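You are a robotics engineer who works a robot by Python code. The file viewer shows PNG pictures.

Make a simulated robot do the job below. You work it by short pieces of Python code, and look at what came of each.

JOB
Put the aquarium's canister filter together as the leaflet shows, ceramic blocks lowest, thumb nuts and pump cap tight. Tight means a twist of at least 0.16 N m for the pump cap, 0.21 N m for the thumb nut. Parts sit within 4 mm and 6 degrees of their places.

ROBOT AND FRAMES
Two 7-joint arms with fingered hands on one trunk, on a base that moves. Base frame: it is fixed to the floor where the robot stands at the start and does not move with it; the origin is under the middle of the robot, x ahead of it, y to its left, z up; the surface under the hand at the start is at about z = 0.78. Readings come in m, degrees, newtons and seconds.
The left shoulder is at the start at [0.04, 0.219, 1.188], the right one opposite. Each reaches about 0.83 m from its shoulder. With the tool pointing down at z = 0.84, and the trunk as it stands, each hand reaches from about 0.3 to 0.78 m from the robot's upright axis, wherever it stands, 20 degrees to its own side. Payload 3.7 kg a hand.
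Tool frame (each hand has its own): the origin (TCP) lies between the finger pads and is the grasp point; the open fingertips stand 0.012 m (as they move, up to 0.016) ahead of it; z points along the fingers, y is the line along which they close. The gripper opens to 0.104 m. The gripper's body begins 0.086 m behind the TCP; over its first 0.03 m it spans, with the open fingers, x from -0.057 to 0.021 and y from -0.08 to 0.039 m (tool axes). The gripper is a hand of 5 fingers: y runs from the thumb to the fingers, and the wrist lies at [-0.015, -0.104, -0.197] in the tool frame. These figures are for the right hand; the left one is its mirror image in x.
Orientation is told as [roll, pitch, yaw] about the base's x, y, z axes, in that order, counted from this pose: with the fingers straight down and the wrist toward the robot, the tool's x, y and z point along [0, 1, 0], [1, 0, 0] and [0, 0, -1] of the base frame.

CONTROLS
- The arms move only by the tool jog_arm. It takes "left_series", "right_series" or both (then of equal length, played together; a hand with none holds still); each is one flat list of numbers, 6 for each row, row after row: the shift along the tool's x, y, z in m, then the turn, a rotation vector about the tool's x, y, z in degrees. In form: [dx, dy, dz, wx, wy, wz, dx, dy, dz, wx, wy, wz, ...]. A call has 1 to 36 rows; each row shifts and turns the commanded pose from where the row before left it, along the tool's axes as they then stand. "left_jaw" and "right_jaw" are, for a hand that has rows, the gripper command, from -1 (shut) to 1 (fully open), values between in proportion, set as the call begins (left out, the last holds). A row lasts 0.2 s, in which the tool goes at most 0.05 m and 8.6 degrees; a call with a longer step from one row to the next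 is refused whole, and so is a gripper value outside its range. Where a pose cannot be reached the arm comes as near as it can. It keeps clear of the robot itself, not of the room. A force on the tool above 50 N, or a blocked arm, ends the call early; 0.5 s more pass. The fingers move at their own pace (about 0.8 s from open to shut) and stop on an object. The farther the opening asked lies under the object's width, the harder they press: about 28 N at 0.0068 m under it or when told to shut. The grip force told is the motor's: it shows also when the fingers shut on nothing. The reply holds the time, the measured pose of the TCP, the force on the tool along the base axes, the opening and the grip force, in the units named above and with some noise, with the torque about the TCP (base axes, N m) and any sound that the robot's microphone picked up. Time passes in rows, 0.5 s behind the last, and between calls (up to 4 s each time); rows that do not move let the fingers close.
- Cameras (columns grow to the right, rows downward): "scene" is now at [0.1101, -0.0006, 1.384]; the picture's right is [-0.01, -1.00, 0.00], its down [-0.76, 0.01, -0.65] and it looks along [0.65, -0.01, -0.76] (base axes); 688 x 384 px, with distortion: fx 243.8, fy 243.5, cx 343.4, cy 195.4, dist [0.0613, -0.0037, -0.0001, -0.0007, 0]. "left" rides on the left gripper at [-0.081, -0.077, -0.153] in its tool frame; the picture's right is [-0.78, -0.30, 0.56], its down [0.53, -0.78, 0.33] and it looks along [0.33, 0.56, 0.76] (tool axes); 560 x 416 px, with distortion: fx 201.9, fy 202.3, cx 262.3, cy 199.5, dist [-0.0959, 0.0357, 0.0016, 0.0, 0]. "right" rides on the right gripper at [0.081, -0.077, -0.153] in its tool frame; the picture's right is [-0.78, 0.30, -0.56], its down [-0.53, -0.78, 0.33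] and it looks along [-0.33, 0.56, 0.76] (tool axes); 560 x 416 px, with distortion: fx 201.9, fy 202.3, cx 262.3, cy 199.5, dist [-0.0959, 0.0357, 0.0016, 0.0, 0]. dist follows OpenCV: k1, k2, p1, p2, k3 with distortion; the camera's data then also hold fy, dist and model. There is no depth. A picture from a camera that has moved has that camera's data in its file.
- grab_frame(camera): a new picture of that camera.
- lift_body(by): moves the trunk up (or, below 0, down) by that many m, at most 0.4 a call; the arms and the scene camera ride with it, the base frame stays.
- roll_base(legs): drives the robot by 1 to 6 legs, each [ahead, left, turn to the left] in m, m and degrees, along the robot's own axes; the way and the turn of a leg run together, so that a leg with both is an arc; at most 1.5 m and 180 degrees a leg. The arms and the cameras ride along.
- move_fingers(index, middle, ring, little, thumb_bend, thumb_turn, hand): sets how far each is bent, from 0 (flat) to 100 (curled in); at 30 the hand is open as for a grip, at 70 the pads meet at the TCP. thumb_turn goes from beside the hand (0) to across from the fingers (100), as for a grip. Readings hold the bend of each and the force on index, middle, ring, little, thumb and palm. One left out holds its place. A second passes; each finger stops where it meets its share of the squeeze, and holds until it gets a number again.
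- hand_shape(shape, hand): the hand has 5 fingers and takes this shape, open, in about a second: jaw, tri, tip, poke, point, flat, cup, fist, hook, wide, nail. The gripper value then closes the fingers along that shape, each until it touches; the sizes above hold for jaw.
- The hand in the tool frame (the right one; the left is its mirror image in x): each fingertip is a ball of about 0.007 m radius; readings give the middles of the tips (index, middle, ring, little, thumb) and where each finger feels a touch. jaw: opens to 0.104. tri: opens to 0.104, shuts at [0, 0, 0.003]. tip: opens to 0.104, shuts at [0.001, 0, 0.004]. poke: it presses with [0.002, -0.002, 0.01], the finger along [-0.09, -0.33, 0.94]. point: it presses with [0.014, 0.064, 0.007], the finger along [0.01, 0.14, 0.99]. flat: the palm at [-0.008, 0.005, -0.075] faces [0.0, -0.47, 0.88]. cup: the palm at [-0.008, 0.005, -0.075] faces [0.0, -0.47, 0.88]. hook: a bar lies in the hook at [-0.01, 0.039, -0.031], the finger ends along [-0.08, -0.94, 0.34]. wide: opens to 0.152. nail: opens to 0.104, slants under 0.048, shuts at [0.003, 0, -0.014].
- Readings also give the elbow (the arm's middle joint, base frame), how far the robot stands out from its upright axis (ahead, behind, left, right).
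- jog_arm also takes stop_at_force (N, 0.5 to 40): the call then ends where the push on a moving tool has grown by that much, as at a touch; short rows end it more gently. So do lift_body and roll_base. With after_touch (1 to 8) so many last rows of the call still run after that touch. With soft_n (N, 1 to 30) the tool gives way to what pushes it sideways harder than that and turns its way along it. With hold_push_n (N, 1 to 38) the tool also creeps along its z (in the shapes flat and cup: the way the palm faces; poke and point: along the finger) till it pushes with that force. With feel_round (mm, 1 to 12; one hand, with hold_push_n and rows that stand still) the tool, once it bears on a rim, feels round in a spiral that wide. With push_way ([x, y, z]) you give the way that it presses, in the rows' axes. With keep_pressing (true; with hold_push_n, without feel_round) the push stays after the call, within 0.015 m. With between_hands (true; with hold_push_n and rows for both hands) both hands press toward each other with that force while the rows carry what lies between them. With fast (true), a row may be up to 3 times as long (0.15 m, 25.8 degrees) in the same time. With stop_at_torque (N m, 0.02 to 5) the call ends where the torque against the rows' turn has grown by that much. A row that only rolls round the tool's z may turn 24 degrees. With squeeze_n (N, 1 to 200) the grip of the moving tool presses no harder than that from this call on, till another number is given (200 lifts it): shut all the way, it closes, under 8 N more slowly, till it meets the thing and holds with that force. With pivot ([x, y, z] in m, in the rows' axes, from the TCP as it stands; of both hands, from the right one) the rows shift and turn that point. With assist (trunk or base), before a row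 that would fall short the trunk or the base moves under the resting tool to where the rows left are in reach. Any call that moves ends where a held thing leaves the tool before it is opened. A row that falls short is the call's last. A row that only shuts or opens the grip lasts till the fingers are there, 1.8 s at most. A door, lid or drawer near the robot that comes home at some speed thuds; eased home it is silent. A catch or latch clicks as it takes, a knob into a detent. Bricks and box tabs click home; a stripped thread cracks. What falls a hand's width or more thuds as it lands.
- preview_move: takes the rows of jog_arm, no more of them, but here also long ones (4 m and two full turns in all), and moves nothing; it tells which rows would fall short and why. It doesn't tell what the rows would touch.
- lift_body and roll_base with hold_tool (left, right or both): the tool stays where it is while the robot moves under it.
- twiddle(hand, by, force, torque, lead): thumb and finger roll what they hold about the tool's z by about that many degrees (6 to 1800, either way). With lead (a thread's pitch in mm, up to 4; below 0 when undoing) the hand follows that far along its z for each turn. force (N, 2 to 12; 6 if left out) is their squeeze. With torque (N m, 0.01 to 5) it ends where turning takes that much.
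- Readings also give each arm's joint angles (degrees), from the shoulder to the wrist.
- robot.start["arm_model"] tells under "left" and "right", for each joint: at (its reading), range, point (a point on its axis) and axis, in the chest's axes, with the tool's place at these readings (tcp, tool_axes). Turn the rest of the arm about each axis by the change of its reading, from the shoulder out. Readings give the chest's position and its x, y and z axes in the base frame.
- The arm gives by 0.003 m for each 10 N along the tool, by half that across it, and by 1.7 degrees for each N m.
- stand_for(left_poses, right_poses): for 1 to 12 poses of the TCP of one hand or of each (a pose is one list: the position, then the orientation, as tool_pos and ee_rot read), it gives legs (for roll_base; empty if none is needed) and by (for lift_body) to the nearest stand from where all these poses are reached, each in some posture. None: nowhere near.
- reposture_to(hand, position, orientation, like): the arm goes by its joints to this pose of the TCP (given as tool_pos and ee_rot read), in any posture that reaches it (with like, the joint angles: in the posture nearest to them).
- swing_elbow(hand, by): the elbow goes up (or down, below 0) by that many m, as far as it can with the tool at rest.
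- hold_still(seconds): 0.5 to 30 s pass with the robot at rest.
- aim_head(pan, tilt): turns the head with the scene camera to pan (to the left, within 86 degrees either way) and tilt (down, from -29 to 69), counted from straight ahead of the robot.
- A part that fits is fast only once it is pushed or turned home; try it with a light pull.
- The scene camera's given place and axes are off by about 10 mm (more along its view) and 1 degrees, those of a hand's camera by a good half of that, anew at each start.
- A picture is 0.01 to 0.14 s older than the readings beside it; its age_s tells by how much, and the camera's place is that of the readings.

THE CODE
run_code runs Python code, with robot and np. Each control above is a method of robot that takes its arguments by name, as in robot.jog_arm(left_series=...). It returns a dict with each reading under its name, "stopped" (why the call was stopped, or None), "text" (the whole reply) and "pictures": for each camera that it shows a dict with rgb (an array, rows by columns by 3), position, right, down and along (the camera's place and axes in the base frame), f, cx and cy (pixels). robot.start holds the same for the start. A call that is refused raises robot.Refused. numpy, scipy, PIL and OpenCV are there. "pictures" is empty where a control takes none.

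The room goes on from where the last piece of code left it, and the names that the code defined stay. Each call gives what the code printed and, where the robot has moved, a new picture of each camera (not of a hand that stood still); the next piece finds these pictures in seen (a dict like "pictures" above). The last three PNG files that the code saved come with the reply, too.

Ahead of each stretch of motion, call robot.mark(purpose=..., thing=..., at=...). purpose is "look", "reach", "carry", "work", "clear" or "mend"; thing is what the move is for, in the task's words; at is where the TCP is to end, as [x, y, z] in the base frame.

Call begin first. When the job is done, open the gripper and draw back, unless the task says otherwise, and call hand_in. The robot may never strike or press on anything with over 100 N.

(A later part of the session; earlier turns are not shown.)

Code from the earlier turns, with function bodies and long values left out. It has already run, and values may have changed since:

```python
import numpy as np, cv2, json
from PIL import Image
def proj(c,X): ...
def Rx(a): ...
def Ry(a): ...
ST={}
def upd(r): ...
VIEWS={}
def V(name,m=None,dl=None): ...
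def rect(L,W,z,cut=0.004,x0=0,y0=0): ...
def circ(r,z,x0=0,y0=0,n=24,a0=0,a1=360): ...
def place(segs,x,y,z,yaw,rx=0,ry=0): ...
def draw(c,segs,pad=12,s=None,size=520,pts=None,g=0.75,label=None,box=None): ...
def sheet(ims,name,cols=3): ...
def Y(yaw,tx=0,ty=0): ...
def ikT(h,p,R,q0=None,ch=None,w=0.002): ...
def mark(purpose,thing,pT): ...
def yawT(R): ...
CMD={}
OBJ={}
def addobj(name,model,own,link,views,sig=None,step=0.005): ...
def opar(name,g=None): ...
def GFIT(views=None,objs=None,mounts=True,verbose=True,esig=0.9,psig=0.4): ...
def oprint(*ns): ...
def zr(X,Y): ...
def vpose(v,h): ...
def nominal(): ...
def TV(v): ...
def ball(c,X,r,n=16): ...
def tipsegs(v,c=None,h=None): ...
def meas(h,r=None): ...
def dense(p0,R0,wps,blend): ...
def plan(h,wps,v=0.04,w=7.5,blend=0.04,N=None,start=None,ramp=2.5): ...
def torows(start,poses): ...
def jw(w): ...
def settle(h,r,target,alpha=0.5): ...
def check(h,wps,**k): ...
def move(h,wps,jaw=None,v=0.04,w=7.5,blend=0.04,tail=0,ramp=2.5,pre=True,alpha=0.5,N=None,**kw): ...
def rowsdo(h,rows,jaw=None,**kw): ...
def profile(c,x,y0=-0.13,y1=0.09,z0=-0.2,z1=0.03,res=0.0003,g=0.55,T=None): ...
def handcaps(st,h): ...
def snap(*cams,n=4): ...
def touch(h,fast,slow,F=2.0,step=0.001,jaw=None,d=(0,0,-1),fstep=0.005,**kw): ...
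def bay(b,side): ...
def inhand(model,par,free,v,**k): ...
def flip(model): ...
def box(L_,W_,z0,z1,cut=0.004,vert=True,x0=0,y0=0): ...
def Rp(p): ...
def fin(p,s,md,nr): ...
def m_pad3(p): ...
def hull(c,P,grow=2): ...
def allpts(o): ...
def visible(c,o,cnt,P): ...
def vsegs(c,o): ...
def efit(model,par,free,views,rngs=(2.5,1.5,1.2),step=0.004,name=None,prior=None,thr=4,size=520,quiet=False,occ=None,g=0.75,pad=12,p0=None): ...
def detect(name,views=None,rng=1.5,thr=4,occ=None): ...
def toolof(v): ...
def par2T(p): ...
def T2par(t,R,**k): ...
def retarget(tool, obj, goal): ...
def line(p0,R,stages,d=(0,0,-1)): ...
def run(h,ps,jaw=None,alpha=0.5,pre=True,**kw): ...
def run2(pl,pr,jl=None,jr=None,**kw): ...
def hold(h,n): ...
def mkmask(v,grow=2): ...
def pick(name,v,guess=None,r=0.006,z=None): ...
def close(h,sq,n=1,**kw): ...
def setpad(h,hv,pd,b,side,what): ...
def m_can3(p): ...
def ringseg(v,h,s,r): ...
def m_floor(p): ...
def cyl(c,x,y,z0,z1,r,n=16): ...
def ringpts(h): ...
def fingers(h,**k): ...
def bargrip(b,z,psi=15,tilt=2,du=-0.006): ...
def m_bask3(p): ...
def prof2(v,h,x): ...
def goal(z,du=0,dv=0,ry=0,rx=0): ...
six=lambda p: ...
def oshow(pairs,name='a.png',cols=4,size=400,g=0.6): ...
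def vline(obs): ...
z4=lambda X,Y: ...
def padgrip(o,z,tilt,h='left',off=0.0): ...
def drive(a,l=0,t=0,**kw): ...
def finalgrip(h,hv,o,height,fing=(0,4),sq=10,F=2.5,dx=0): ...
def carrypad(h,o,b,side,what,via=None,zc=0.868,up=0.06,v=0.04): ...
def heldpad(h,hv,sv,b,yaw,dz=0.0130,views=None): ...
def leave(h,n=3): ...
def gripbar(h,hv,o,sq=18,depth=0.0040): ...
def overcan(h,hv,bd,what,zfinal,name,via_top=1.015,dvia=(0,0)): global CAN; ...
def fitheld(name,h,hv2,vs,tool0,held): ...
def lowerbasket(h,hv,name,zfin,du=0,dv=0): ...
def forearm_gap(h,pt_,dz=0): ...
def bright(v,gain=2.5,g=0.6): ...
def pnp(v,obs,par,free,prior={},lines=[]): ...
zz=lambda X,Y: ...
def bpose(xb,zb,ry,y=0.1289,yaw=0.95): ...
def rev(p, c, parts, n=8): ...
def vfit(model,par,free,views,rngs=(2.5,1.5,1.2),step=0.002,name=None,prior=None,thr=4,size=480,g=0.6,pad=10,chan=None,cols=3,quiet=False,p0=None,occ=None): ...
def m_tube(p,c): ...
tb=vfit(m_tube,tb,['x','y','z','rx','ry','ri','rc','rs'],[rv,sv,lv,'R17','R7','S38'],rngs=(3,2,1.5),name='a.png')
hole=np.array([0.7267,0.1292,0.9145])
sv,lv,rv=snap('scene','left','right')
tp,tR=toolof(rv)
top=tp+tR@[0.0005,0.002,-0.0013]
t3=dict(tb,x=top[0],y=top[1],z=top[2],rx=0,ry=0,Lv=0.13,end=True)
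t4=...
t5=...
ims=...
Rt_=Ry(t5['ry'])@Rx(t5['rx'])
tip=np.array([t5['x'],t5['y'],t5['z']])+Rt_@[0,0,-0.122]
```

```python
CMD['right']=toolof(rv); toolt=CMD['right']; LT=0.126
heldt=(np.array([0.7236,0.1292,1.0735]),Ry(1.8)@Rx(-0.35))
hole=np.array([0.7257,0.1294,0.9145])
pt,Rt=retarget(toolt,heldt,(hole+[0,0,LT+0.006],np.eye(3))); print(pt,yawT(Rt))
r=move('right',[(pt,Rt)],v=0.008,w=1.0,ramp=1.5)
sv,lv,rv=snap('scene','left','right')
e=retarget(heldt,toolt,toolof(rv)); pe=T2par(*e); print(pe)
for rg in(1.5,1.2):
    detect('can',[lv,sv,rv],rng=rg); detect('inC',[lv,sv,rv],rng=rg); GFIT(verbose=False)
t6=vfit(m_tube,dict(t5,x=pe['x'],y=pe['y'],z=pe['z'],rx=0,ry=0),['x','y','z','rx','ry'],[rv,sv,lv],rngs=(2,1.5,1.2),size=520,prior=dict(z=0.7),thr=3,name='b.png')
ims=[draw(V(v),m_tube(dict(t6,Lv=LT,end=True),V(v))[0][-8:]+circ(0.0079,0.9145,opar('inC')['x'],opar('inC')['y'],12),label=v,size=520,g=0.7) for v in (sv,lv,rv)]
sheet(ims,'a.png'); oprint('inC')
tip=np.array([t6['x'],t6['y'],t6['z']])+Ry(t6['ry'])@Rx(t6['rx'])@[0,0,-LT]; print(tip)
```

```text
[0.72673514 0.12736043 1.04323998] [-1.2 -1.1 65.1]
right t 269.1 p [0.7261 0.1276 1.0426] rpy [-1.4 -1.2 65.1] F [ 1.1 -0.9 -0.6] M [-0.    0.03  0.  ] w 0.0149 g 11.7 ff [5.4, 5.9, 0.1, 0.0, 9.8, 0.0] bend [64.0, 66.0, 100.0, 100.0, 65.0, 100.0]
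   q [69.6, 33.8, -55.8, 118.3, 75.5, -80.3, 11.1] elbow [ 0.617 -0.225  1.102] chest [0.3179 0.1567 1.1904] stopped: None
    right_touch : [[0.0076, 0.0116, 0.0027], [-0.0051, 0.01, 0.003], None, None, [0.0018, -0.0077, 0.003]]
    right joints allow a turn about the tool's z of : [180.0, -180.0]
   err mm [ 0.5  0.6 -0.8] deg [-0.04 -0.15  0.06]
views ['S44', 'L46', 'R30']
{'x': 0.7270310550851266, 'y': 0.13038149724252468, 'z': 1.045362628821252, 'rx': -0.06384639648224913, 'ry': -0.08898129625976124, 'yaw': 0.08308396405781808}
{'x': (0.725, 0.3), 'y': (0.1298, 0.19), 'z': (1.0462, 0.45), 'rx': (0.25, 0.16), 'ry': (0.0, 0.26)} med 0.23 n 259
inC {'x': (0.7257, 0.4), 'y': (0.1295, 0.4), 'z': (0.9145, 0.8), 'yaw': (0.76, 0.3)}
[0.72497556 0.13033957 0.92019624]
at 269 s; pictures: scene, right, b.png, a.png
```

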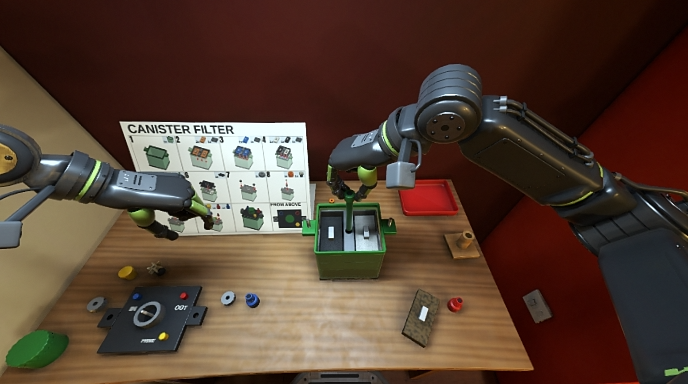

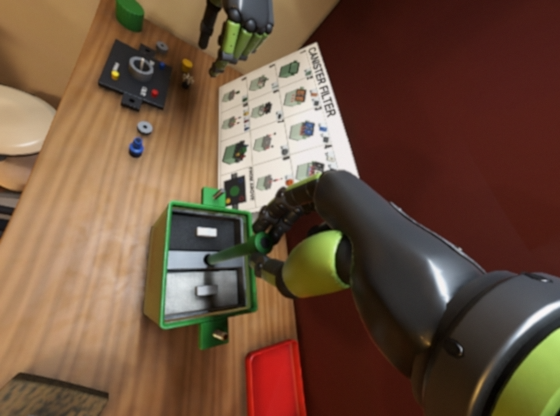

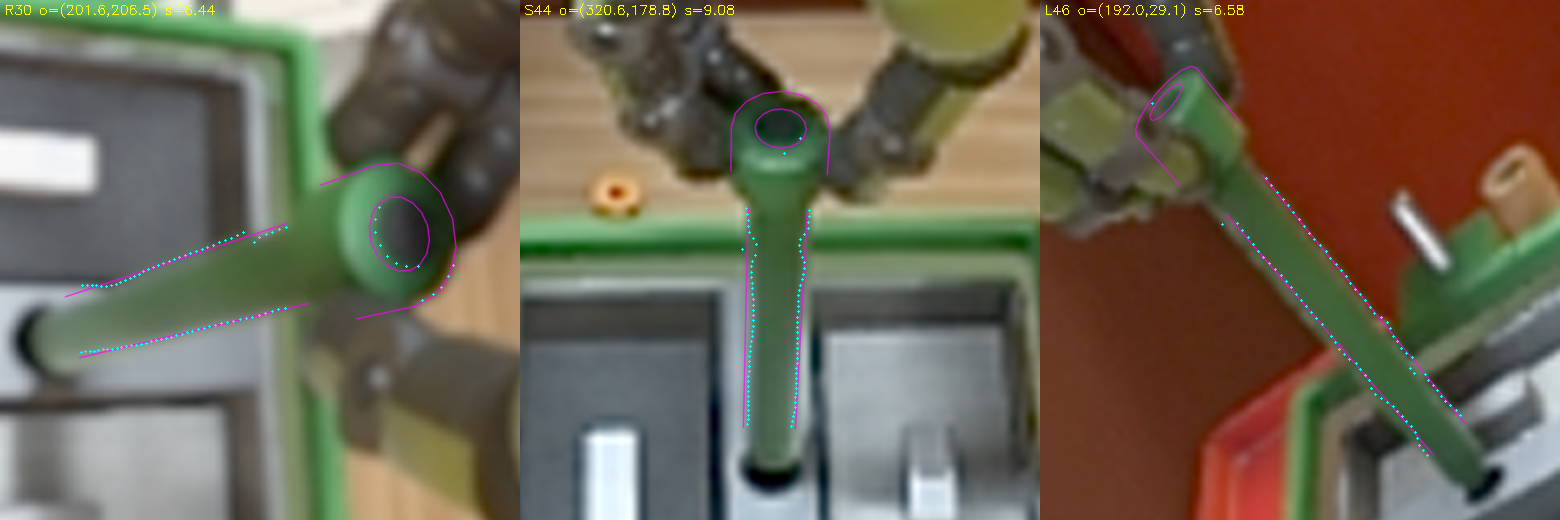

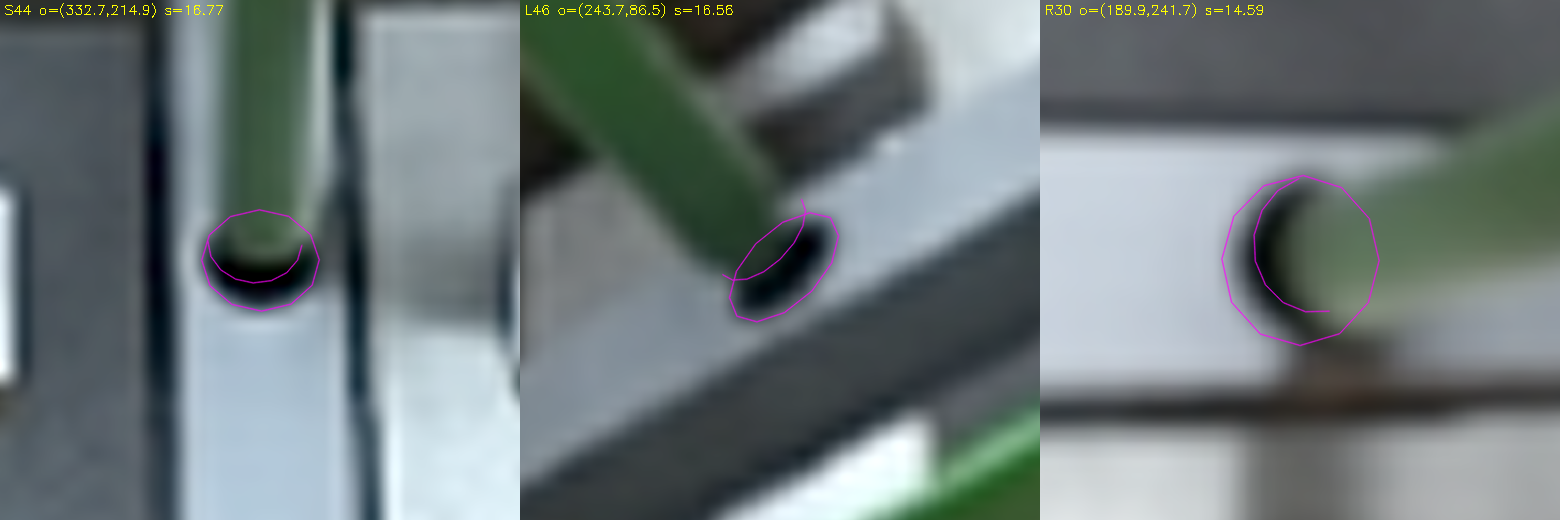

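```python
CMD['right']=toolof(rv); p0,R0_=CMD['right']; z0=p0[2]
ps=line(p0+[0.0003,-0.0002,0],R0_,[(0.010,0.002),(0.100,0.005),(0.012,0.0015)])
r=run('right',ps,stop_at_force=2.5); print('tube top',1.046+CMD['right'][0][2]-z0)
sv,lv,rv=snap('scene','left','right')
```

```text
right t 276.2 p [0.7278 0.1261 0.9264] rpy [-1.4 -1.2 65.1] F [0.  1.2 0.7] M [ 0.03 -0.01 -0.01] w 0.0163 g 12.2 ff [6.8, 5.8, 0.0, 0.0, 9.7, 0.0] bend [65.0, 67.0, 100.0, 100.0, 64.0, 100.0]
   q [55.4, 36.4, -62.5, 117.3, 62.4, -68.4, 5.5] elbow [ 0.581 -0.236  1.049] chest [0.3177 0.1567 1.1904] stopped: stopped in row 33 (right hand): the force on the tool changed by as much as was asked; the commanded pose now lies on the row's line, as far along as the tool got
    right_touch : [[0.006, 0.0108, 0.0023], [-0.0064, 0.0088, 0.0028], None, None, [0.0021, -0.0095, 0.0023]]
    right joints allow a turn about the tool's z of : [140.0, -190.0]
    stopped in row 33 (right hand) : the force on the tool changed by as much as was asked; the commanded pose now lies on the row's line, as far along as the tool got
   err mm [ 0.5 -1.8  5.9] deg [ 0.02 -0.1  -0.04]
tube top 0.9298564728881389
views ['S45', 'L47', 'R31']
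at 276 s; pictures: scene, right
```

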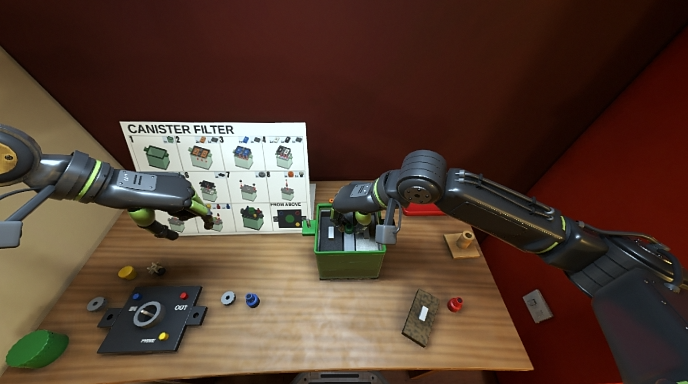

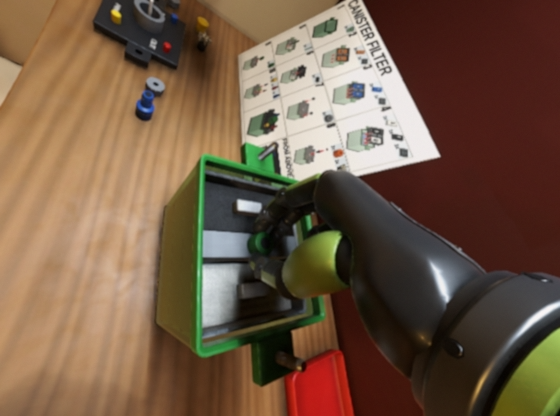

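```python
sgl=place(rect(0.13,0.21,0),0.587,0.555,0.80,0)
ims=[draw(V(v),[np.array([[0.587,0.555,0.8],[0.587,0.555,0.8001]])],box=tuple(proj(V(v),np.array([[0.587,0.555,0.8]]))[0])+(hh,),label=v,size=700,g=0.55) for v,hh in ((lv,110),(sv,65),('R30',45),('R26',45))]
sheet(ims,'a.png',2)
Image.fromarray(cv2.resize(V(lv)['rgb'],None,fx=2,fy=2,interpolation=cv2.INTER_CUBIC)).save('b.png')
```

```text
at 276 s; pictures: a.png, b.png
```

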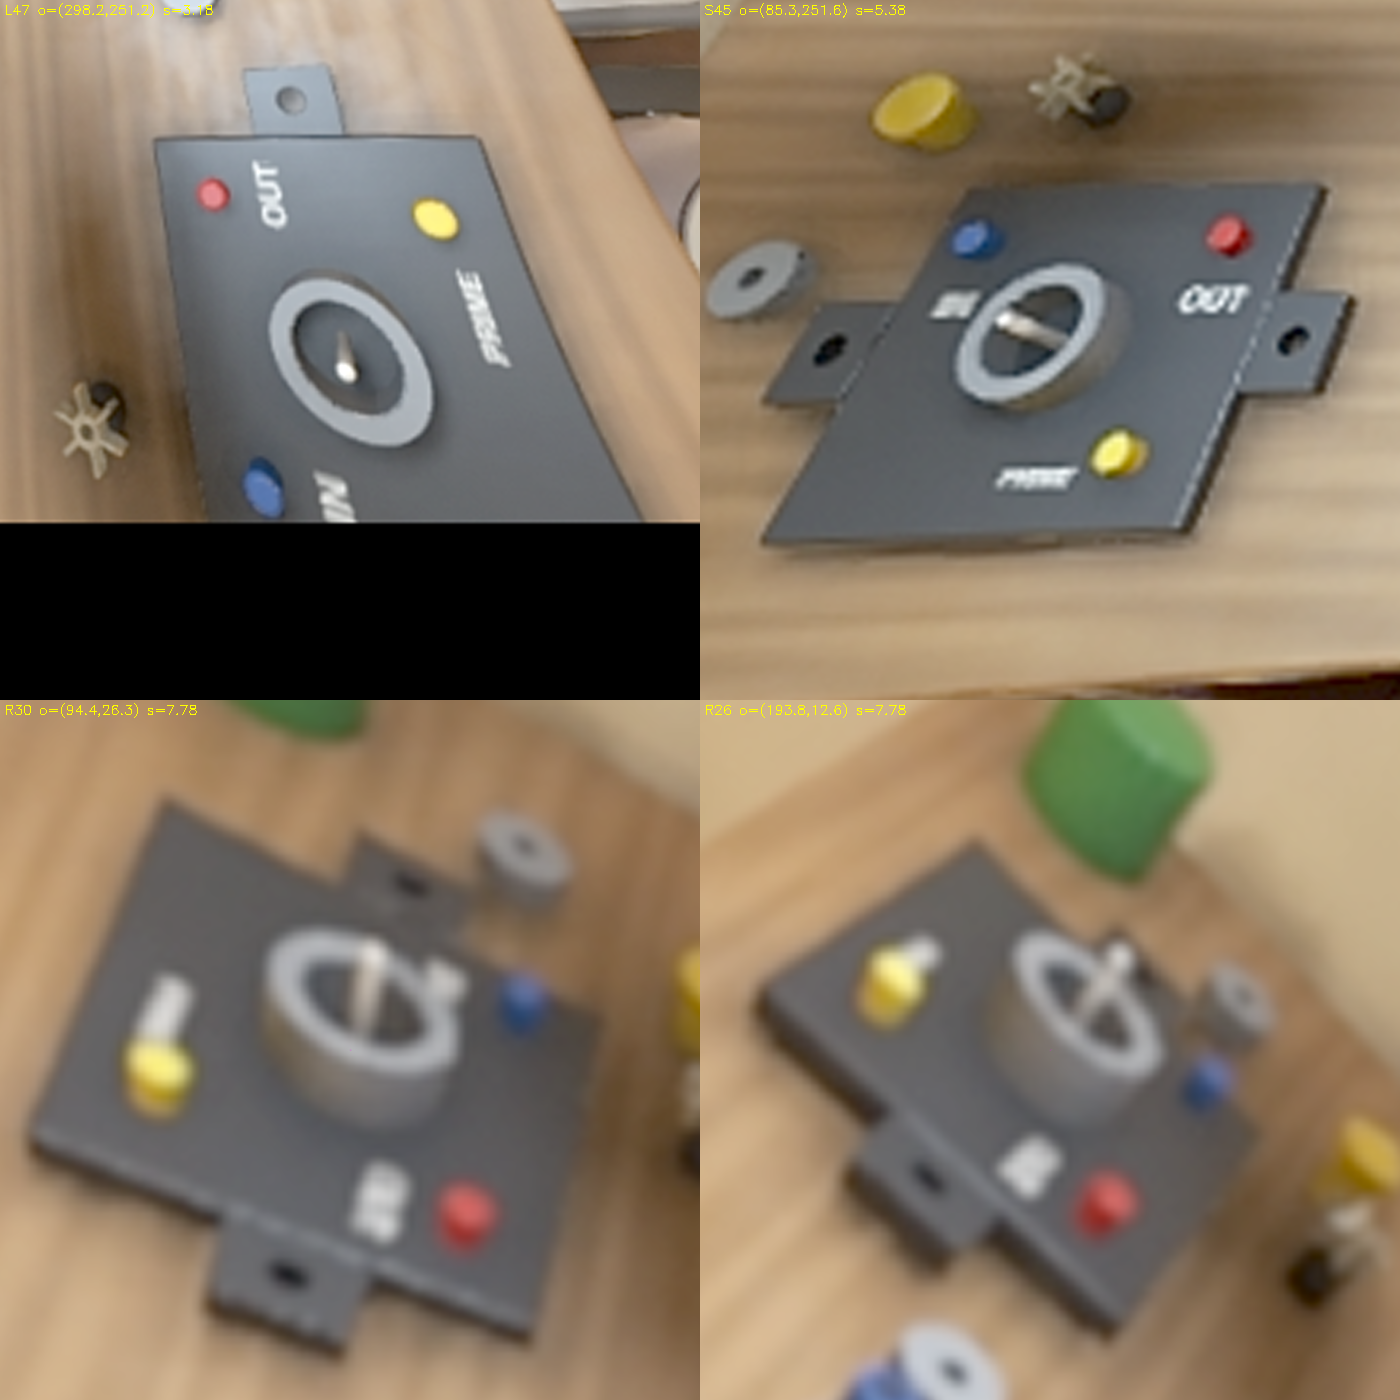

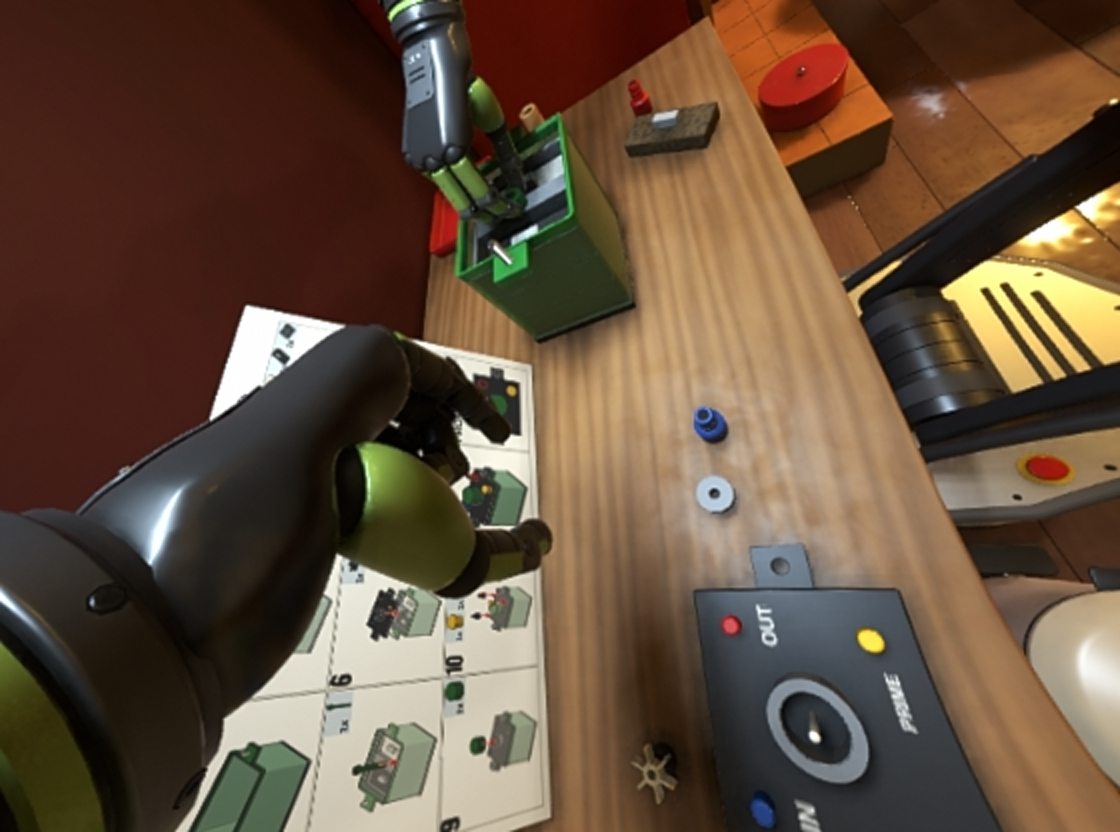

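```python
def m_lid(p):
    L_,W_=p['L'],p['W']; a=p['ll']/2; ly=p['ly']; s=[]
    P=lambda x,y,z=0:np.array([x,y,z],float)
    seg=lambda a_,b_:s.append(np.array([a_,b_]))
    k=0.003
    for sx in(1,-1): seg(P(sx*L_/2,-W_/2+k),P(sx*L_/2,W_/2-k))
    for sy in(1,-1):
        seg(P(L_/2-k,sy*W_/2),P(a+k,sy*W_/2)); seg(P(-L_/2+k,sy*W_/2),P(-a-k,sy*W_/2))
        seg(P(a,sy*(W_/2+k)),P(a,sy*(ly-k))); seg(P(-a,sy*(W_/2+k)),P(-a,sy*(ly-k))); seg(P(a-k,sy*ly),P(-a+k,sy*ly))
        s+=circ(p['rh'],0,0,sy*p['hy'],12)
    s+=circ(p['rn'],p['hn'],0,0,20)+circ(p['ri'],p['hn'],0,0,16)
    for sx,sy,r in((1,1,p['rb']),(1,-1,p['rb'])): s+=circ(r,p['hs'],sx*p['sx'],sy*p['sy'],10)
    s+=circ(p['ry_'],p['hs'],p['kx'],p['ky'],10)
    return fin(p,s,[0]*len(s),[None]*len(s))
ld=dict(x=0.587,y=0.555,z=0.797,yaw=0,rx=0,ry=0,L=0.126,W=0.146,ll=0.036,ly=0.102,rh=0.005,hy=0.088,rn=0.023,ri=0.016,hn=0.022,sx=0.040,sy=0.046,kx=-0.04,ky=-0.046,hs=0.014,rb=0.0055,ry_=0.0065)
sheet([draw(V(v),m_lid(ld)[0],label=v,size=520,g=0.6) for v in (lv,sv,'R30')],'a.png')
```

```text
at 276 s; pictures: a.png
```

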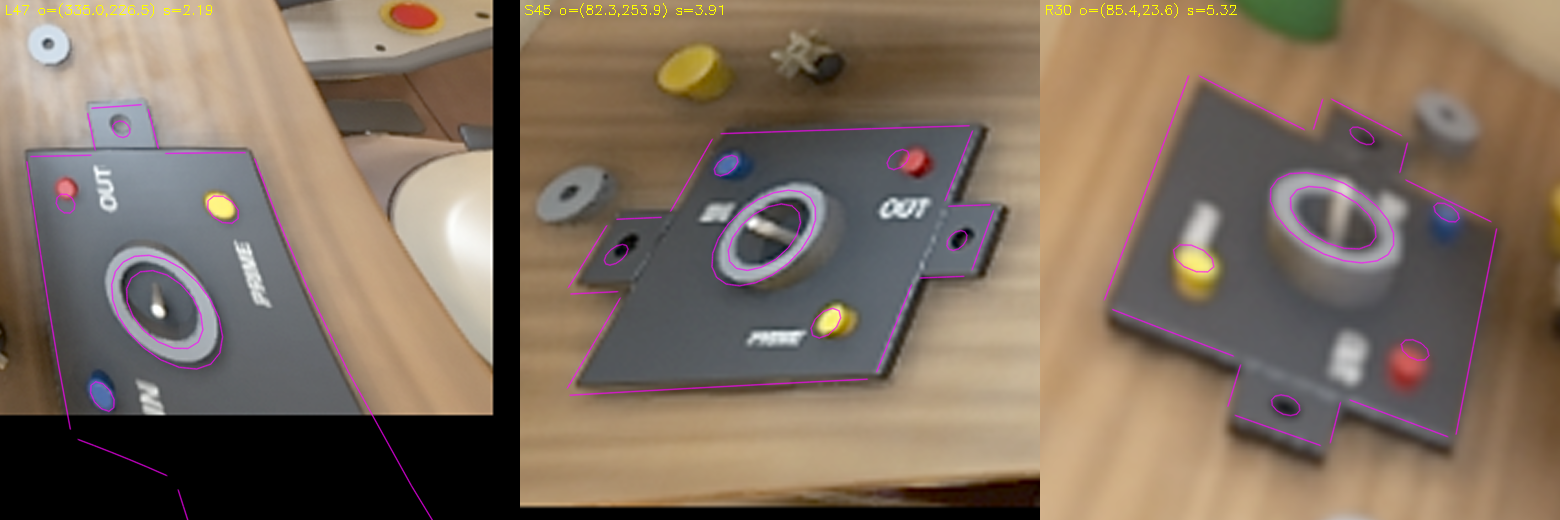

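```python
def m_lid(p):
    L_,W_=p['L'],p['W']; a=p['ll']/2; ly=p['ly']; s=[]; nr=[]; H=p['H']
    P=lambda x,y,z=0:np.array([x,y,z],float)
    def seg(a_,b_,n):
        n=np.array(list(n)+[0.]); s.append(np.array([a_,b_])); nr.append([-n]); s.append(np.array([a_,b_])-[0,0,H]); nr.append([n])
    k=0.004
    for sx in(1,-1): seg(P(sx*L_/2,-W_/2+k),P(sx*L_/2,W_/2-k),(sx,0))
    for sy in(1,-1):
        seg(P(L_/2-k,sy*W_/2),P(a+0.008,sy*W_/2),(0,sy)); seg(P(-L_/2+k,sy*W_/2),P(-a-0.008,sy*W_/2),(0,sy))
        seg(P(a,sy*(W_/2+0.008)),P(a,sy*(ly-k)),(1,0)); seg(P(-a,sy*(W_/2+0.008)),P(-a,sy*(ly-k)),(-1,0)); seg(P(a-k,sy*ly),P(-a+k,sy*ly),(0,sy))
        s+=circ(p['rh'],0,0,sy*p['hy'],12); nr+=[None]*12
    s+=circ(p['rn'],p['hn'],0,0,20)+circ(p['ri'],p['hn'],0,0,16); nr+=[None]*36
    for x,y,r in((p['bx'],p['by'],p['rb']),(p['ox'],p['oy'],p['rb']),(p['kx'],p['ky'],p['rk'])):
        cs=circ(r,p['hs'],x,y,12); s+=cs
        for q in cs: n=q.mean(0)-[x,y,p['hs']]; nr.append([-n/np.linalg.norm(n)+[0,0,0.15]])
    return fin(p,s,[0]*len(s),nr)
ld=dict(x=0.588,y=0.554,z=0.794,yaw=0.3,rx=0,ry=0,L=0.126,W=0.146,H=0.008,ll=0.036,ly=0.102,rh=0.005,hy=0.088,rn=0.023,ri=0.016,hn=0.022,bx=0.040,by=0.047,ox=0.040,oy=-0.052,kx=-0.04,ky=-0.046,hs=0.014,rb=0.0055,rk=0.0065)
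fr=[k for k in ld if k not in('rx','ry')]
vs_=[lv,sv,'R30','R29','R31','S14']
ld=efit(m_lid,ld,['x','y','z','yaw'],vs_,rngs=(3,2))
ld=efit(m_lid,ld,fr,vs_,rngs=(2.5,2,1.5),name='a.png',g=0.6,step=0.003,prior=dict(hy=0.3))
```

```text
{'x': (0.5891, 0.06), 'y': (0.5517, 0.15), 'z': (0.7975, 0.16), 'yaw': (-0.99, 0.06)} med 0.35 n 946
{'x': (0.5891, 0.05), 'y': (0.5518, 0.12), 'z': (0.7981, 0.24), 'yaw': (-0.97, 0.06), 'L': (0.1253, 0.18), 'W': (0.1446, 0.5), 'H': (0.0116, 0.53), 'll': (0.0363, 0.35), 'ly': (0.1019, 0.29), 'rh': (0.0051, 0.14), 'hy': (0.088, 0.17), 'rn': (0.024, 0.08), 'ri': (0.0164, 0.09), 'hn': (0.022, 0.24), 'bx': (0.0382, 0.3), 'by': (0.05, 0.52), 'ox': (0.0377, 0.36), 'oy': (-0.05, 0.47), 'kx': (-0.0401, 0.24), 'ky': (-0.0458, 0.41), 'hs': (0.0134, 0.46), 'rb': (0.0052, 0.26), 'rk': (0.0062, 0.25)} med 0.19 n 1315
at 276 s; pictures: a.png
```

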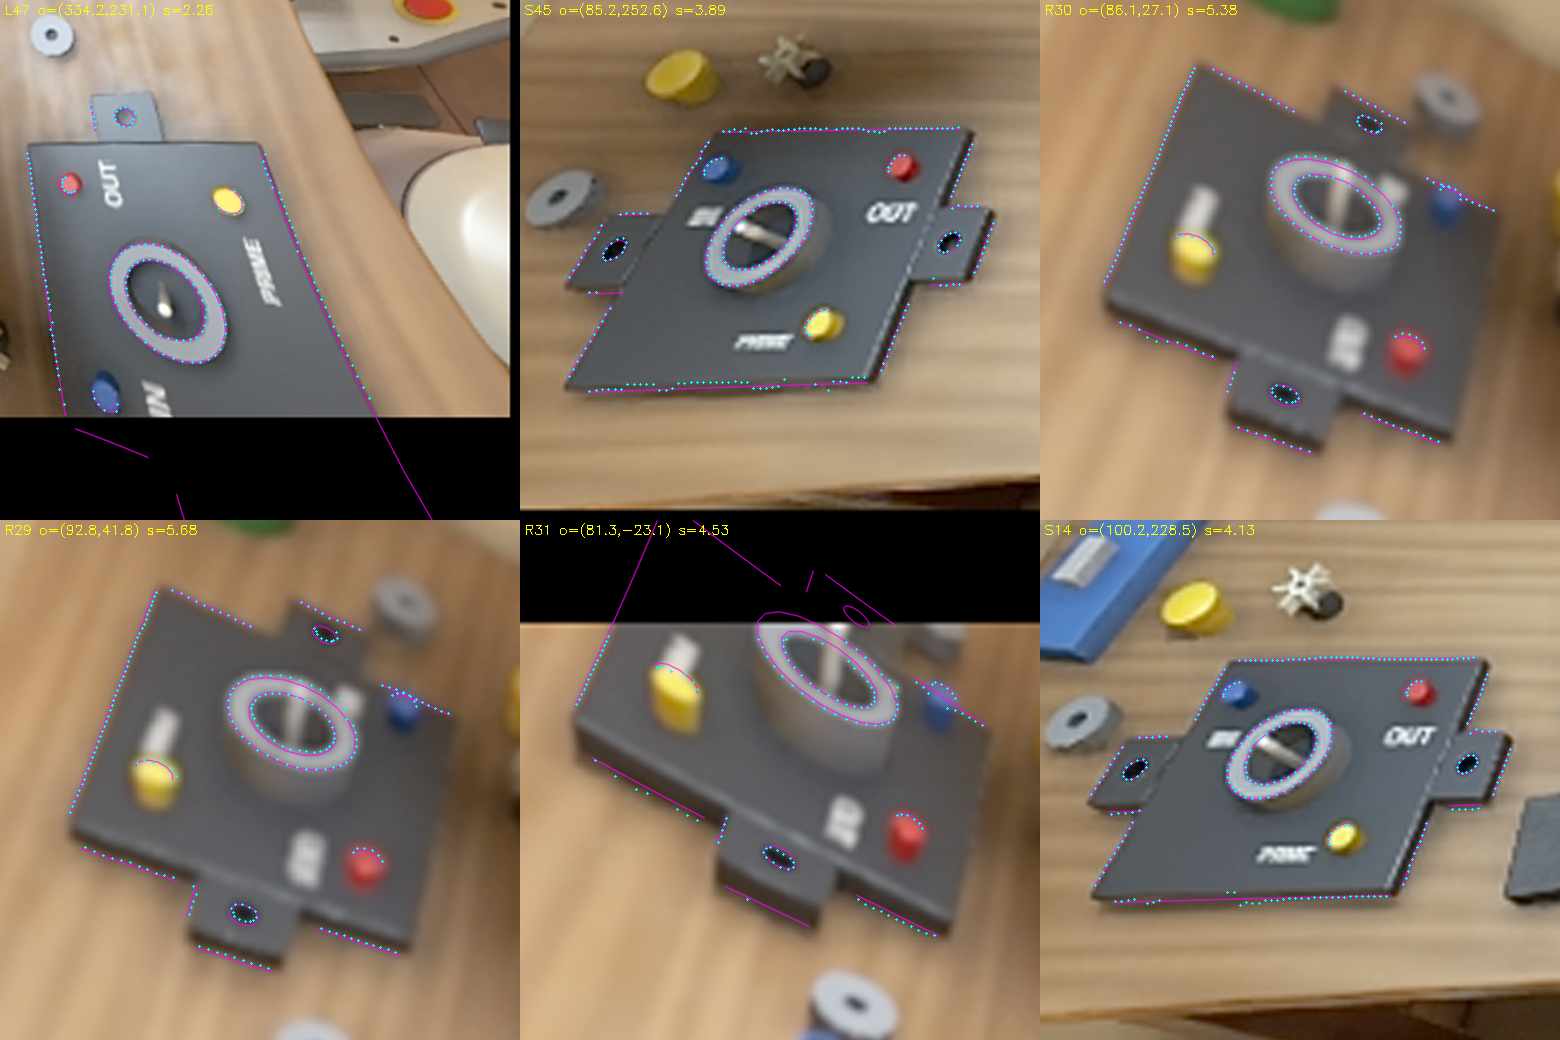

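```python
print(ST['left_joint angles'], CMD['left'][0], yawT(CMD['left'][1]))
for yw in(-85,-70):
    c=np.array([0.589,0.552,0])
    wps=[(c+[0,0,0.90],Y(yw),0.04),(c+[0,0,0.815],Y(yw),0),(c+[0,0,1.02],Y(yw),0.05),(np.array([0.727,0.129,1.02]),Y(yw+2),0.02),(np.array([0.727,0.129,0.96]),Y(yw+2))]
    ps=check('left',wps,v=0.04,w=8,ramp=0)
    q=ST['left_joint angles']
    for p,R in ps[::2]:
        q=ikT('left',p,R,q); q=q[0] if isinstance(q,tuple) else q; print(p.round(3),np.round(q))
```

```text
[59.5, 82.4, -56.3, 120.9, 110.0, -63.8, -36.8] [0.68004105 0.41983598 0.99844713] [ -0.1  -0.2 -70. ]
24 rows; every row is in reach
left fingertips at the last pose, as now bent (base frame): [[0.725, -0.136, 0.956], [0.74, -0.106, 1.007], [0.757, -0.106, 1.015], [0.768, -0.107, 1.022], [0.736, -0.08, 0.957]]
[0.661 0.448 0.978] [ 56.  88. -59. 120. 114. -62. -48.]
[0.623 0.503 0.936] [ 53.  97. -67. 116. 124. -60. -73.]
[0.591 0.549 0.883] [ 49.  99. -76. 110. 129. -59. -94.]
[0.589 0.552 0.826] [  45.   94.  -81.  104.  129.  -52. -100.]
[0.589 0.552 0.905] [ 49. 101. -73. 111. 130. -61. -93.]
[0.589 0.551 0.984] [ 54. 105. -63. 113. 133. -72. -85.]
[0.608 0.493 1.02 ] [ 57.  99. -55. 120. 129. -73. -68.]
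[0.633 0.418 1.02 ] [ 61.  85. -54. 125. 119. -71. -48.]
[0.657 0.343 1.02 ] [ 66.  69. -57. 126. 108. -71. -31.]
[0.682 0.267 1.02 ] [ 71.  53. -61. 122.  98. -72. -18.]
[0.706 0.192 1.02 ] [ 74.  39. -66. 115.  91. -72. -10.]
[0.727 0.129 1.   ] [ 75.  27. -71. 106.  85. -69.  -8.]
24 rows; every row is in reach
left fingertips at the last pose, as now bent (base frame): [[0.732, -0.136, 0.956], [0.739, -0.103, 1.007], [0.755, -0.099, 1.015], [0.766, -0.098, 1.022], [0.729, -0.079, 0.957]]
[0.661 0.448 0.978] [ 56.  89. -59. 121. 113. -60. -45.]
[0.623 0.503 0.936] [ 53. 100. -69. 120. 122. -53. -65.]
[0.591 0.549 0.883] [ 51. 103. -81. 114. 129. -47. -84.]
[0.589 0.552 0.826] [ 48.  97. -87. 109. 131. -41. -92.]
[0.589 0.552 0.905] [ 51. 105. -78. 115. 130. -50. -83.]
[0.589 0.551 0.984] [ 54. 111. -66. 118. 133. -61. -75.]
[0.608 0.493 1.02 ] [ 56. 105. -56. 124. 128. -62. -57.]
[0.633 0.418 1.02 ] [ 59.  91. -53. 130. 113. -62. -34.]
[0.657 0.343 1.02 ] [ 64.  73. -55. 131.  99. -66. -13.]
[0.682 0.267 1.02 ] [ 70.  55. -60. 128.  88. -70.   1.]
[0.706 0.192 1.02 ] [ 74.  40. -66. 121.  80. -72.  10.]
[0.727 0.129 1.   ] [ 76.  28. -73. 112.  74. -68.  13.]
at 276 s; pictures: scene
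```

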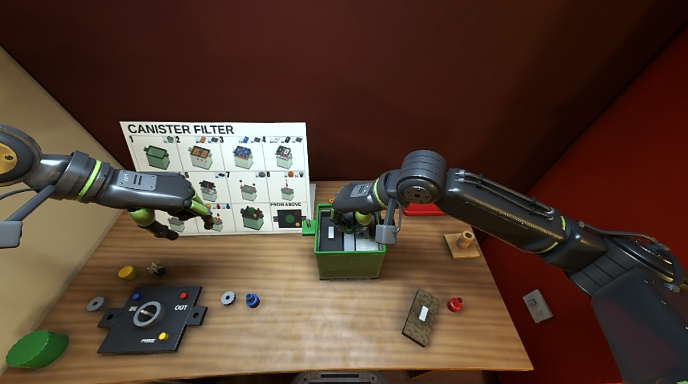

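```python
cl=np.array([ld['x'],ld['y'],ld['z']+ld['hn']])
mark('reach','lid (pump head)',cl+[0,0,-0.005])
r=upd(robot.hand_shape(shape='tri',hand='left'))
pr=leave('right',2); pr+=plan('right',[(np.r_[pr[-1][0][:2],1.0],pr[-1][1],0.03),(np.array([0.74,-0.09,0.995]),Y(65))],v=0.035,start=pr[-1])
pl=plan('left',[(cl+[0,0,0.085],Y(-85),0.04),(cl+[0,0,0.022],Y(-85))],N=len(pr))
print(len(pr))
r=run2(pl,pr,jl=0.062,jr=0.028)
sv,lv,rv=snap('scene','left','right')
```

```text
15
left t 281.3 p [0.5893 0.5519 0.84  ] rpy [ -0.2  -0.4 -85. ] F [-0.2 -0.4 -0.3] M [-0.01  0.02  0.  ] w 0.0612 g 0.0 ff [0.1, 0.1, 0.0, 0.0, 0.1, 0.0] bend [46.0, 46.0, 95.0, 96.0, 48.0, 100.0]
   q [42.6, 95.4, -76.7, 105.6, 130.2, -53.7, -99.7] elbow [0.352 0.69  1.202] chest [0.3156 0.1552 1.1898] stopped: None
    left joints allow a turn about the tool's z of : [130.0, -50.0]
    right joints allow a turn about the tool's z of : [170.0, -160.0]
   err mm [ 0.2 -0.1 -2.2] deg [-0.43  0.18  0.04]
right t 281.3 p [ 0.7401 -0.0894  0.995 ] rpy [-0.3 -0.1 65.1] F [ 0.3 -0.1 -0.7] M [-0.02 -0.03  0.  ] w 0.0276 g 0.1 ff [0.0, 0.0, 0.0, 0.1, 0.1, 0.1] bend [59.0, 59.0, 95.0, 96.0, 58.0, 100.0]
   q [52.6, 67.0, -43.9, 112.3, 97.5, -71.8, -27.3] elbow [ 0.474 -0.349  1.119] chest [0.3156 0.1552 1.1898] stopped: None
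   err mm [-0.2  0.8 -0.6] deg [-0.06 -0.26  0.11]
views ['S46', 'L48', 'R32']
at 281 s; pictures: scene, right, left
```

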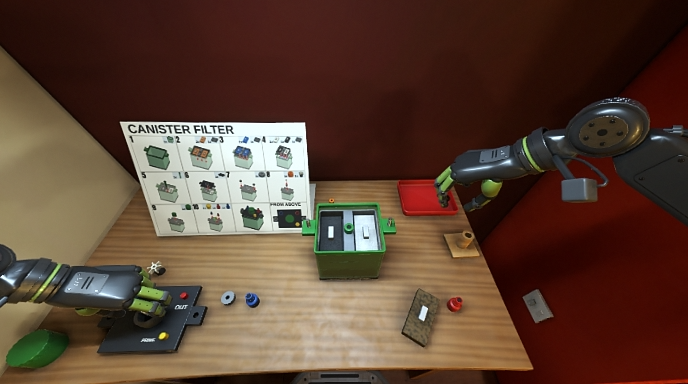

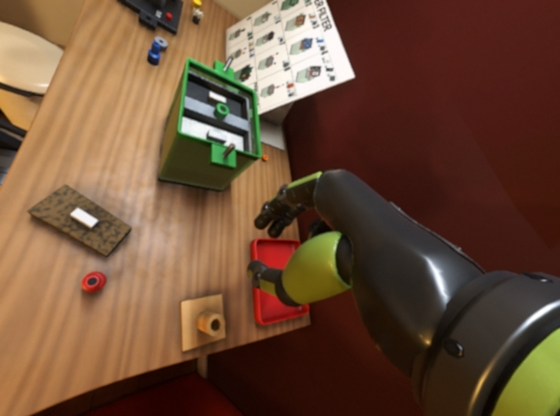

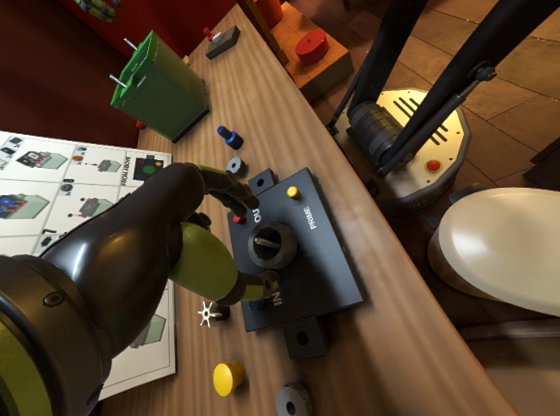

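```python
LD={k:v for k,v in ld.items() if k not in('x','y','z','yaw','rx','ry')}
addobj('lid',m_lid,{k:v for k,v in ld.items() if k not in('rx','ry')},{},[lv,'L47','S45','R30','S14'],sig=dict(hy=0.3),step=0.004)
for rg in(2,1.5,1.2):
    detect('lid',rng=rg); detect('can',[sv,rv],rng=rg); GFIT(verbose=False)
oprint('lid','can'); print([VIEWS[v]['dl'].round(2) for v in (sv,lv,rv)])
oshow([('lid',lv)],cols=1,size=900,g=0.55)
tt=vfit(lambda p,c:rev(p,c,[('T',0.0052,0,0,0),('B',0.010,0,0,0),('S',0.010,-0.012,0,0)]),dict(x=0.726,y=0.1292,z=0.9305),['x','y','z'],[sv,rv],name='b.png')
Image.fromarray(cv2.resize((255*(V(lv)['rgb'][280:416,170:370]/255.)**0.6).astype(np.uint8),None,fx=5,fy=5,interpolation=cv2.INTER_CUBIC)).save('c.png')
```

```text
lid {'x': (0.5892, 0.5), 'y': (0.5519, 0.6), 'z': (0.7973, 1.2), 'yaw': (-0.98, 0.2), 'L': (0.1264, 0.6), 'W': (0.1461, 1.6), 'H': (0.0097, 1.7), 'll': (0.0367, 1.2), 'ly': (0.1027, 0.6), 'rh': (0.0055, 0.4), 'hy': (0.088, 0.3), 'rn': (0.0239, 0.3), 'ri': (0.0168, 0.3), 'hn': (0.0225, 0.9), 'bx': (0.0382, 1.1), 'by': (0.0502, 1.6), 'ox': (0.0377, 1.4), 'oy': (-0.0498, 1.3), 'kx': (-0.0401, 0.7), 'ky': (-0.0449, 0.9), 'hs': (0.0136, 1.7), 'rb': (0.0051, 0.9), 'rk': (0.0057, 0.7)}
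can {'x': (0.7268, 0.3), 'y': (0.129, 0.3), 'yaw': (0.88, 0.1)}
[array([-0.06,  0.03, -0.  ,  0.  ,  0.  , -0.  ]), array([ 0.06, -0.28, -0.12, -0.01, -0.  , -0.  ]), array([ 0.38, -0.31, -0.1 , -0.02, -0.02, -0.01])]
{'x': (0.7267, 0.27), 'y': (0.1286, 0.37), 'z': (0.9285, 0.45)} med 0.21 n 67
at 281 s; pictures: a.png, b.png, c.png
```

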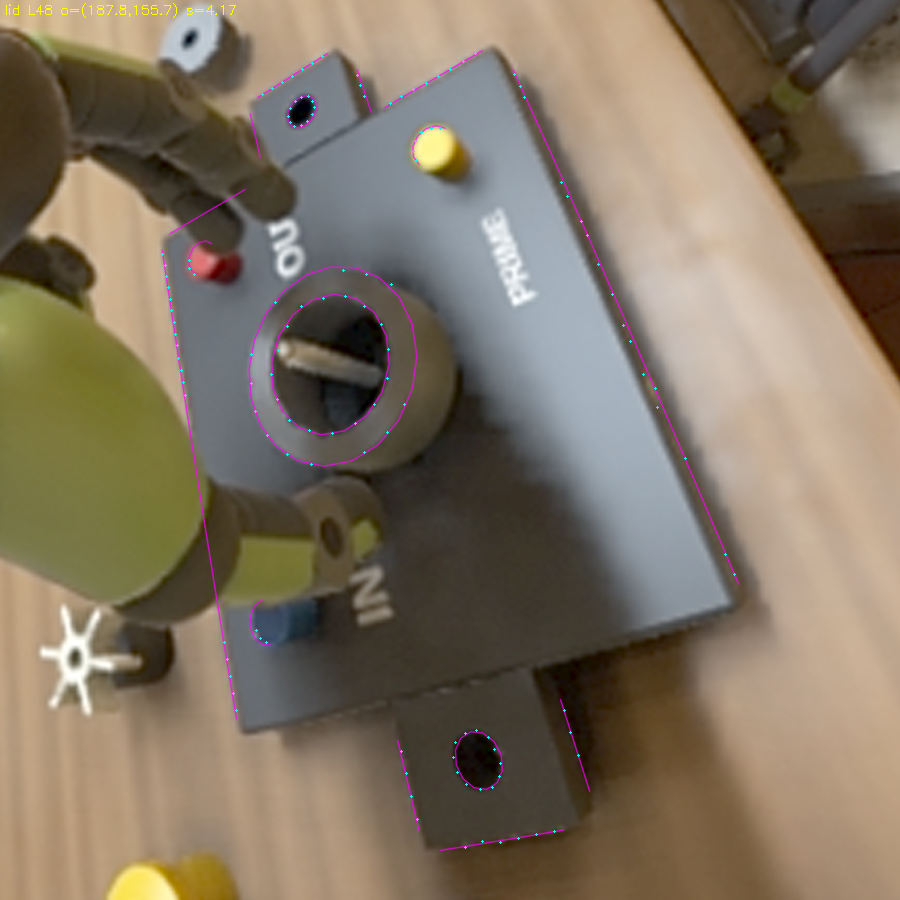

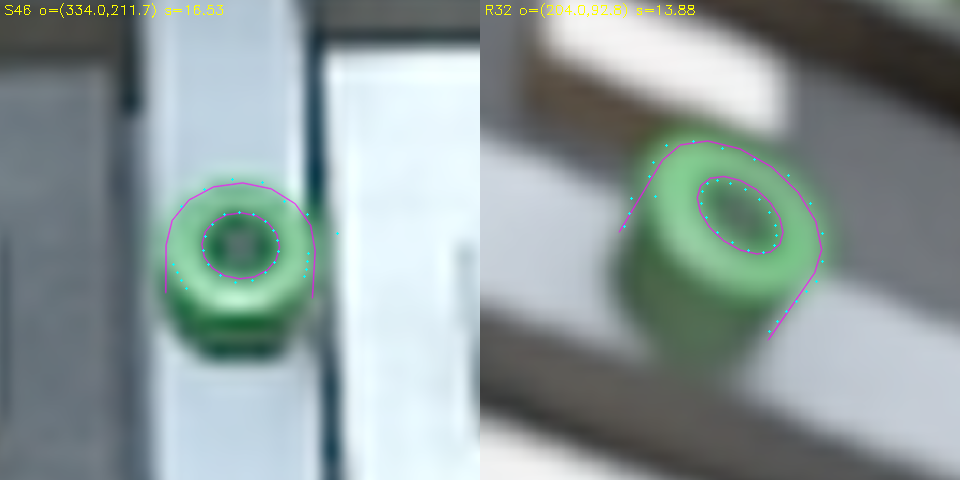

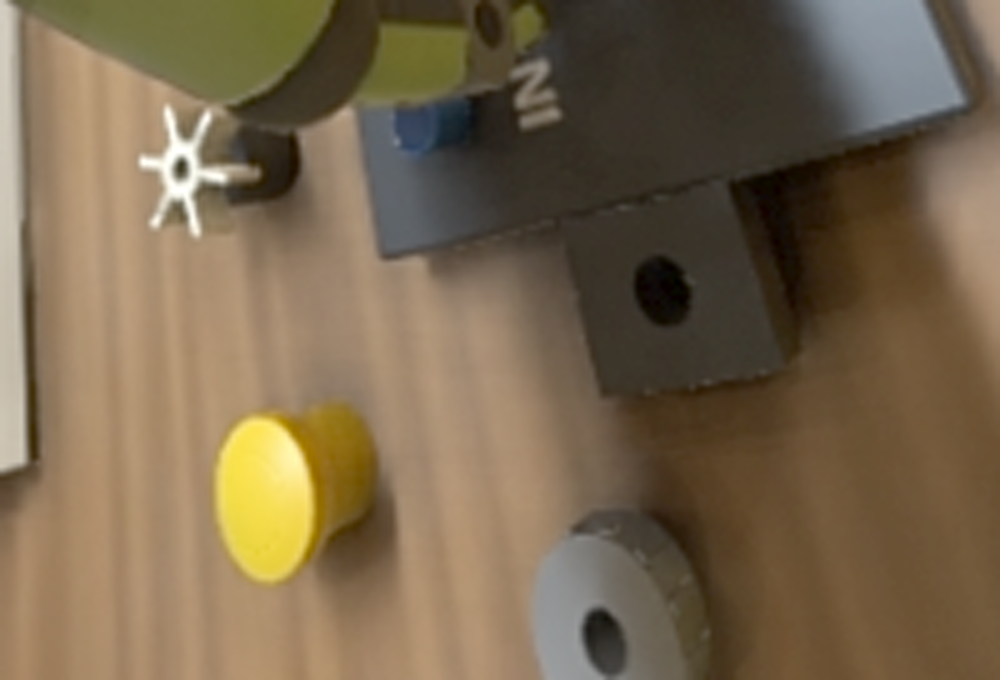

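```python
lo=opar('lid'); LD={k:v for k,v in lo.items() if k not in('x','y','z','yaw')}; LD.update(H=0.010)
CMD['left']=toolof(lv); print(ST['left_fingertips']); Rg=Y(-85)
pg=np.array([lo['x'],lo['y'],0.8115])-Rg@[0,0.0005,0.0038]
ps=plan('left',[(pg+[0,0,0.018],Rg,0.004),(pg,Rg)],v=0.006,ramp=2)
r=run('left',ps,stop_at_force=3)
r=close('left',24,n=2)
sv,lv,rv=snap('scene','left','right')
l2=efit(m_lid,dict(LD,**{k:lo[k] for k in('x','y','z','yaw')},rx=0,ry=0),['x','y','z','yaw','rx','ry'],[lv,sv],rngs=(2,1.5),name='a.png',size=600,g=0.55,prior=dict(z=0.5,rx=0.5,ry=0.5))
```

```text
[[-0.0081, 0.0383, 0.0047], [0.0088, 0.0385, 0.0038], [0.0255, -0.0062, -0.0554], [0.0356, -0.0085, -0.0618], [-0.0001, -0.0384, 0.0034]]
left t 283.0 p [0.5901 0.554  0.8154] rpy [  0.2   0.1 -85. ] F [ 0.3 -0.6 -0.1] M [-0.    0.04  0.01] w 0.0612 g 0.0 ff [0.0, 0.0, 0.1, 0.0, 0.1, 0.1] bend [46.0, 46.0, 95.0, 96.0, 48.0, 100.0]
   q [41.0, 93.1, -78.3, 103.4, 130.0, -50.9, -102.1] elbow [0.36  0.693 1.191] chest [0.3157 0.1552 1.1898] stopped: None
    left joints allow a turn about the tool's z of : [130.0, -50.0]
   err mm [0.4 1.  0.7] deg [ 0.06 -0.23  0.  ]
left t 284.5 p [0.5898 0.5543 0.8153] rpy [  0.2   0.1 -85. ] F [-0.5 -0.3 -1. ] M [-0.02  0.03 -0.05] w 0.0377 g 23.9 ff [11.1, 10.9, 0.0, 0.1, 22.0, 0.0] bend [55.0, 55.0, 98.0, 99.0, 55.0, 100.0]
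   q [41.0, 93.1, -78.3, 103.4, 130.0, -50.8, -102.2] elbow [0.36  0.693 1.191] chest [0.3155 0.1554 1.1898] stopped: None
    left_mean force : [-0.27, -0.26, -0.08]
    left_touch : [[-0.0069, 0.0223, 0.0044], [0.0087, 0.0218, 0.0041], None, None, [0.0001, -0.0224, 0.0029]]
    right_mean force : [-0.03, -0.02, 0.04]
    left joints allow a turn about the tool's z of : [130.0, -50.0]
   tips [[-0.0086, 0.0264, 0.004], [0.0096, 0.027, 0.0041], [0.025, -0.0074, -0.0589], [0.0352, -0.0081, -0.066], [-0.0002, -0.0274, 0.0032]]
views ['S47', 'L49', 'R33']
{'x': (0.589, 0.09), 'y': (0.5523, 0.1), 'z': (0.7977, 0.15), 'yaw': (-1.13, 0.09), 'rx': (-0.15, 0.14), 'ry': (0.08, 0.18)} med 0.14 n 237
at 284 s; pictures: scene, left, a.png
```

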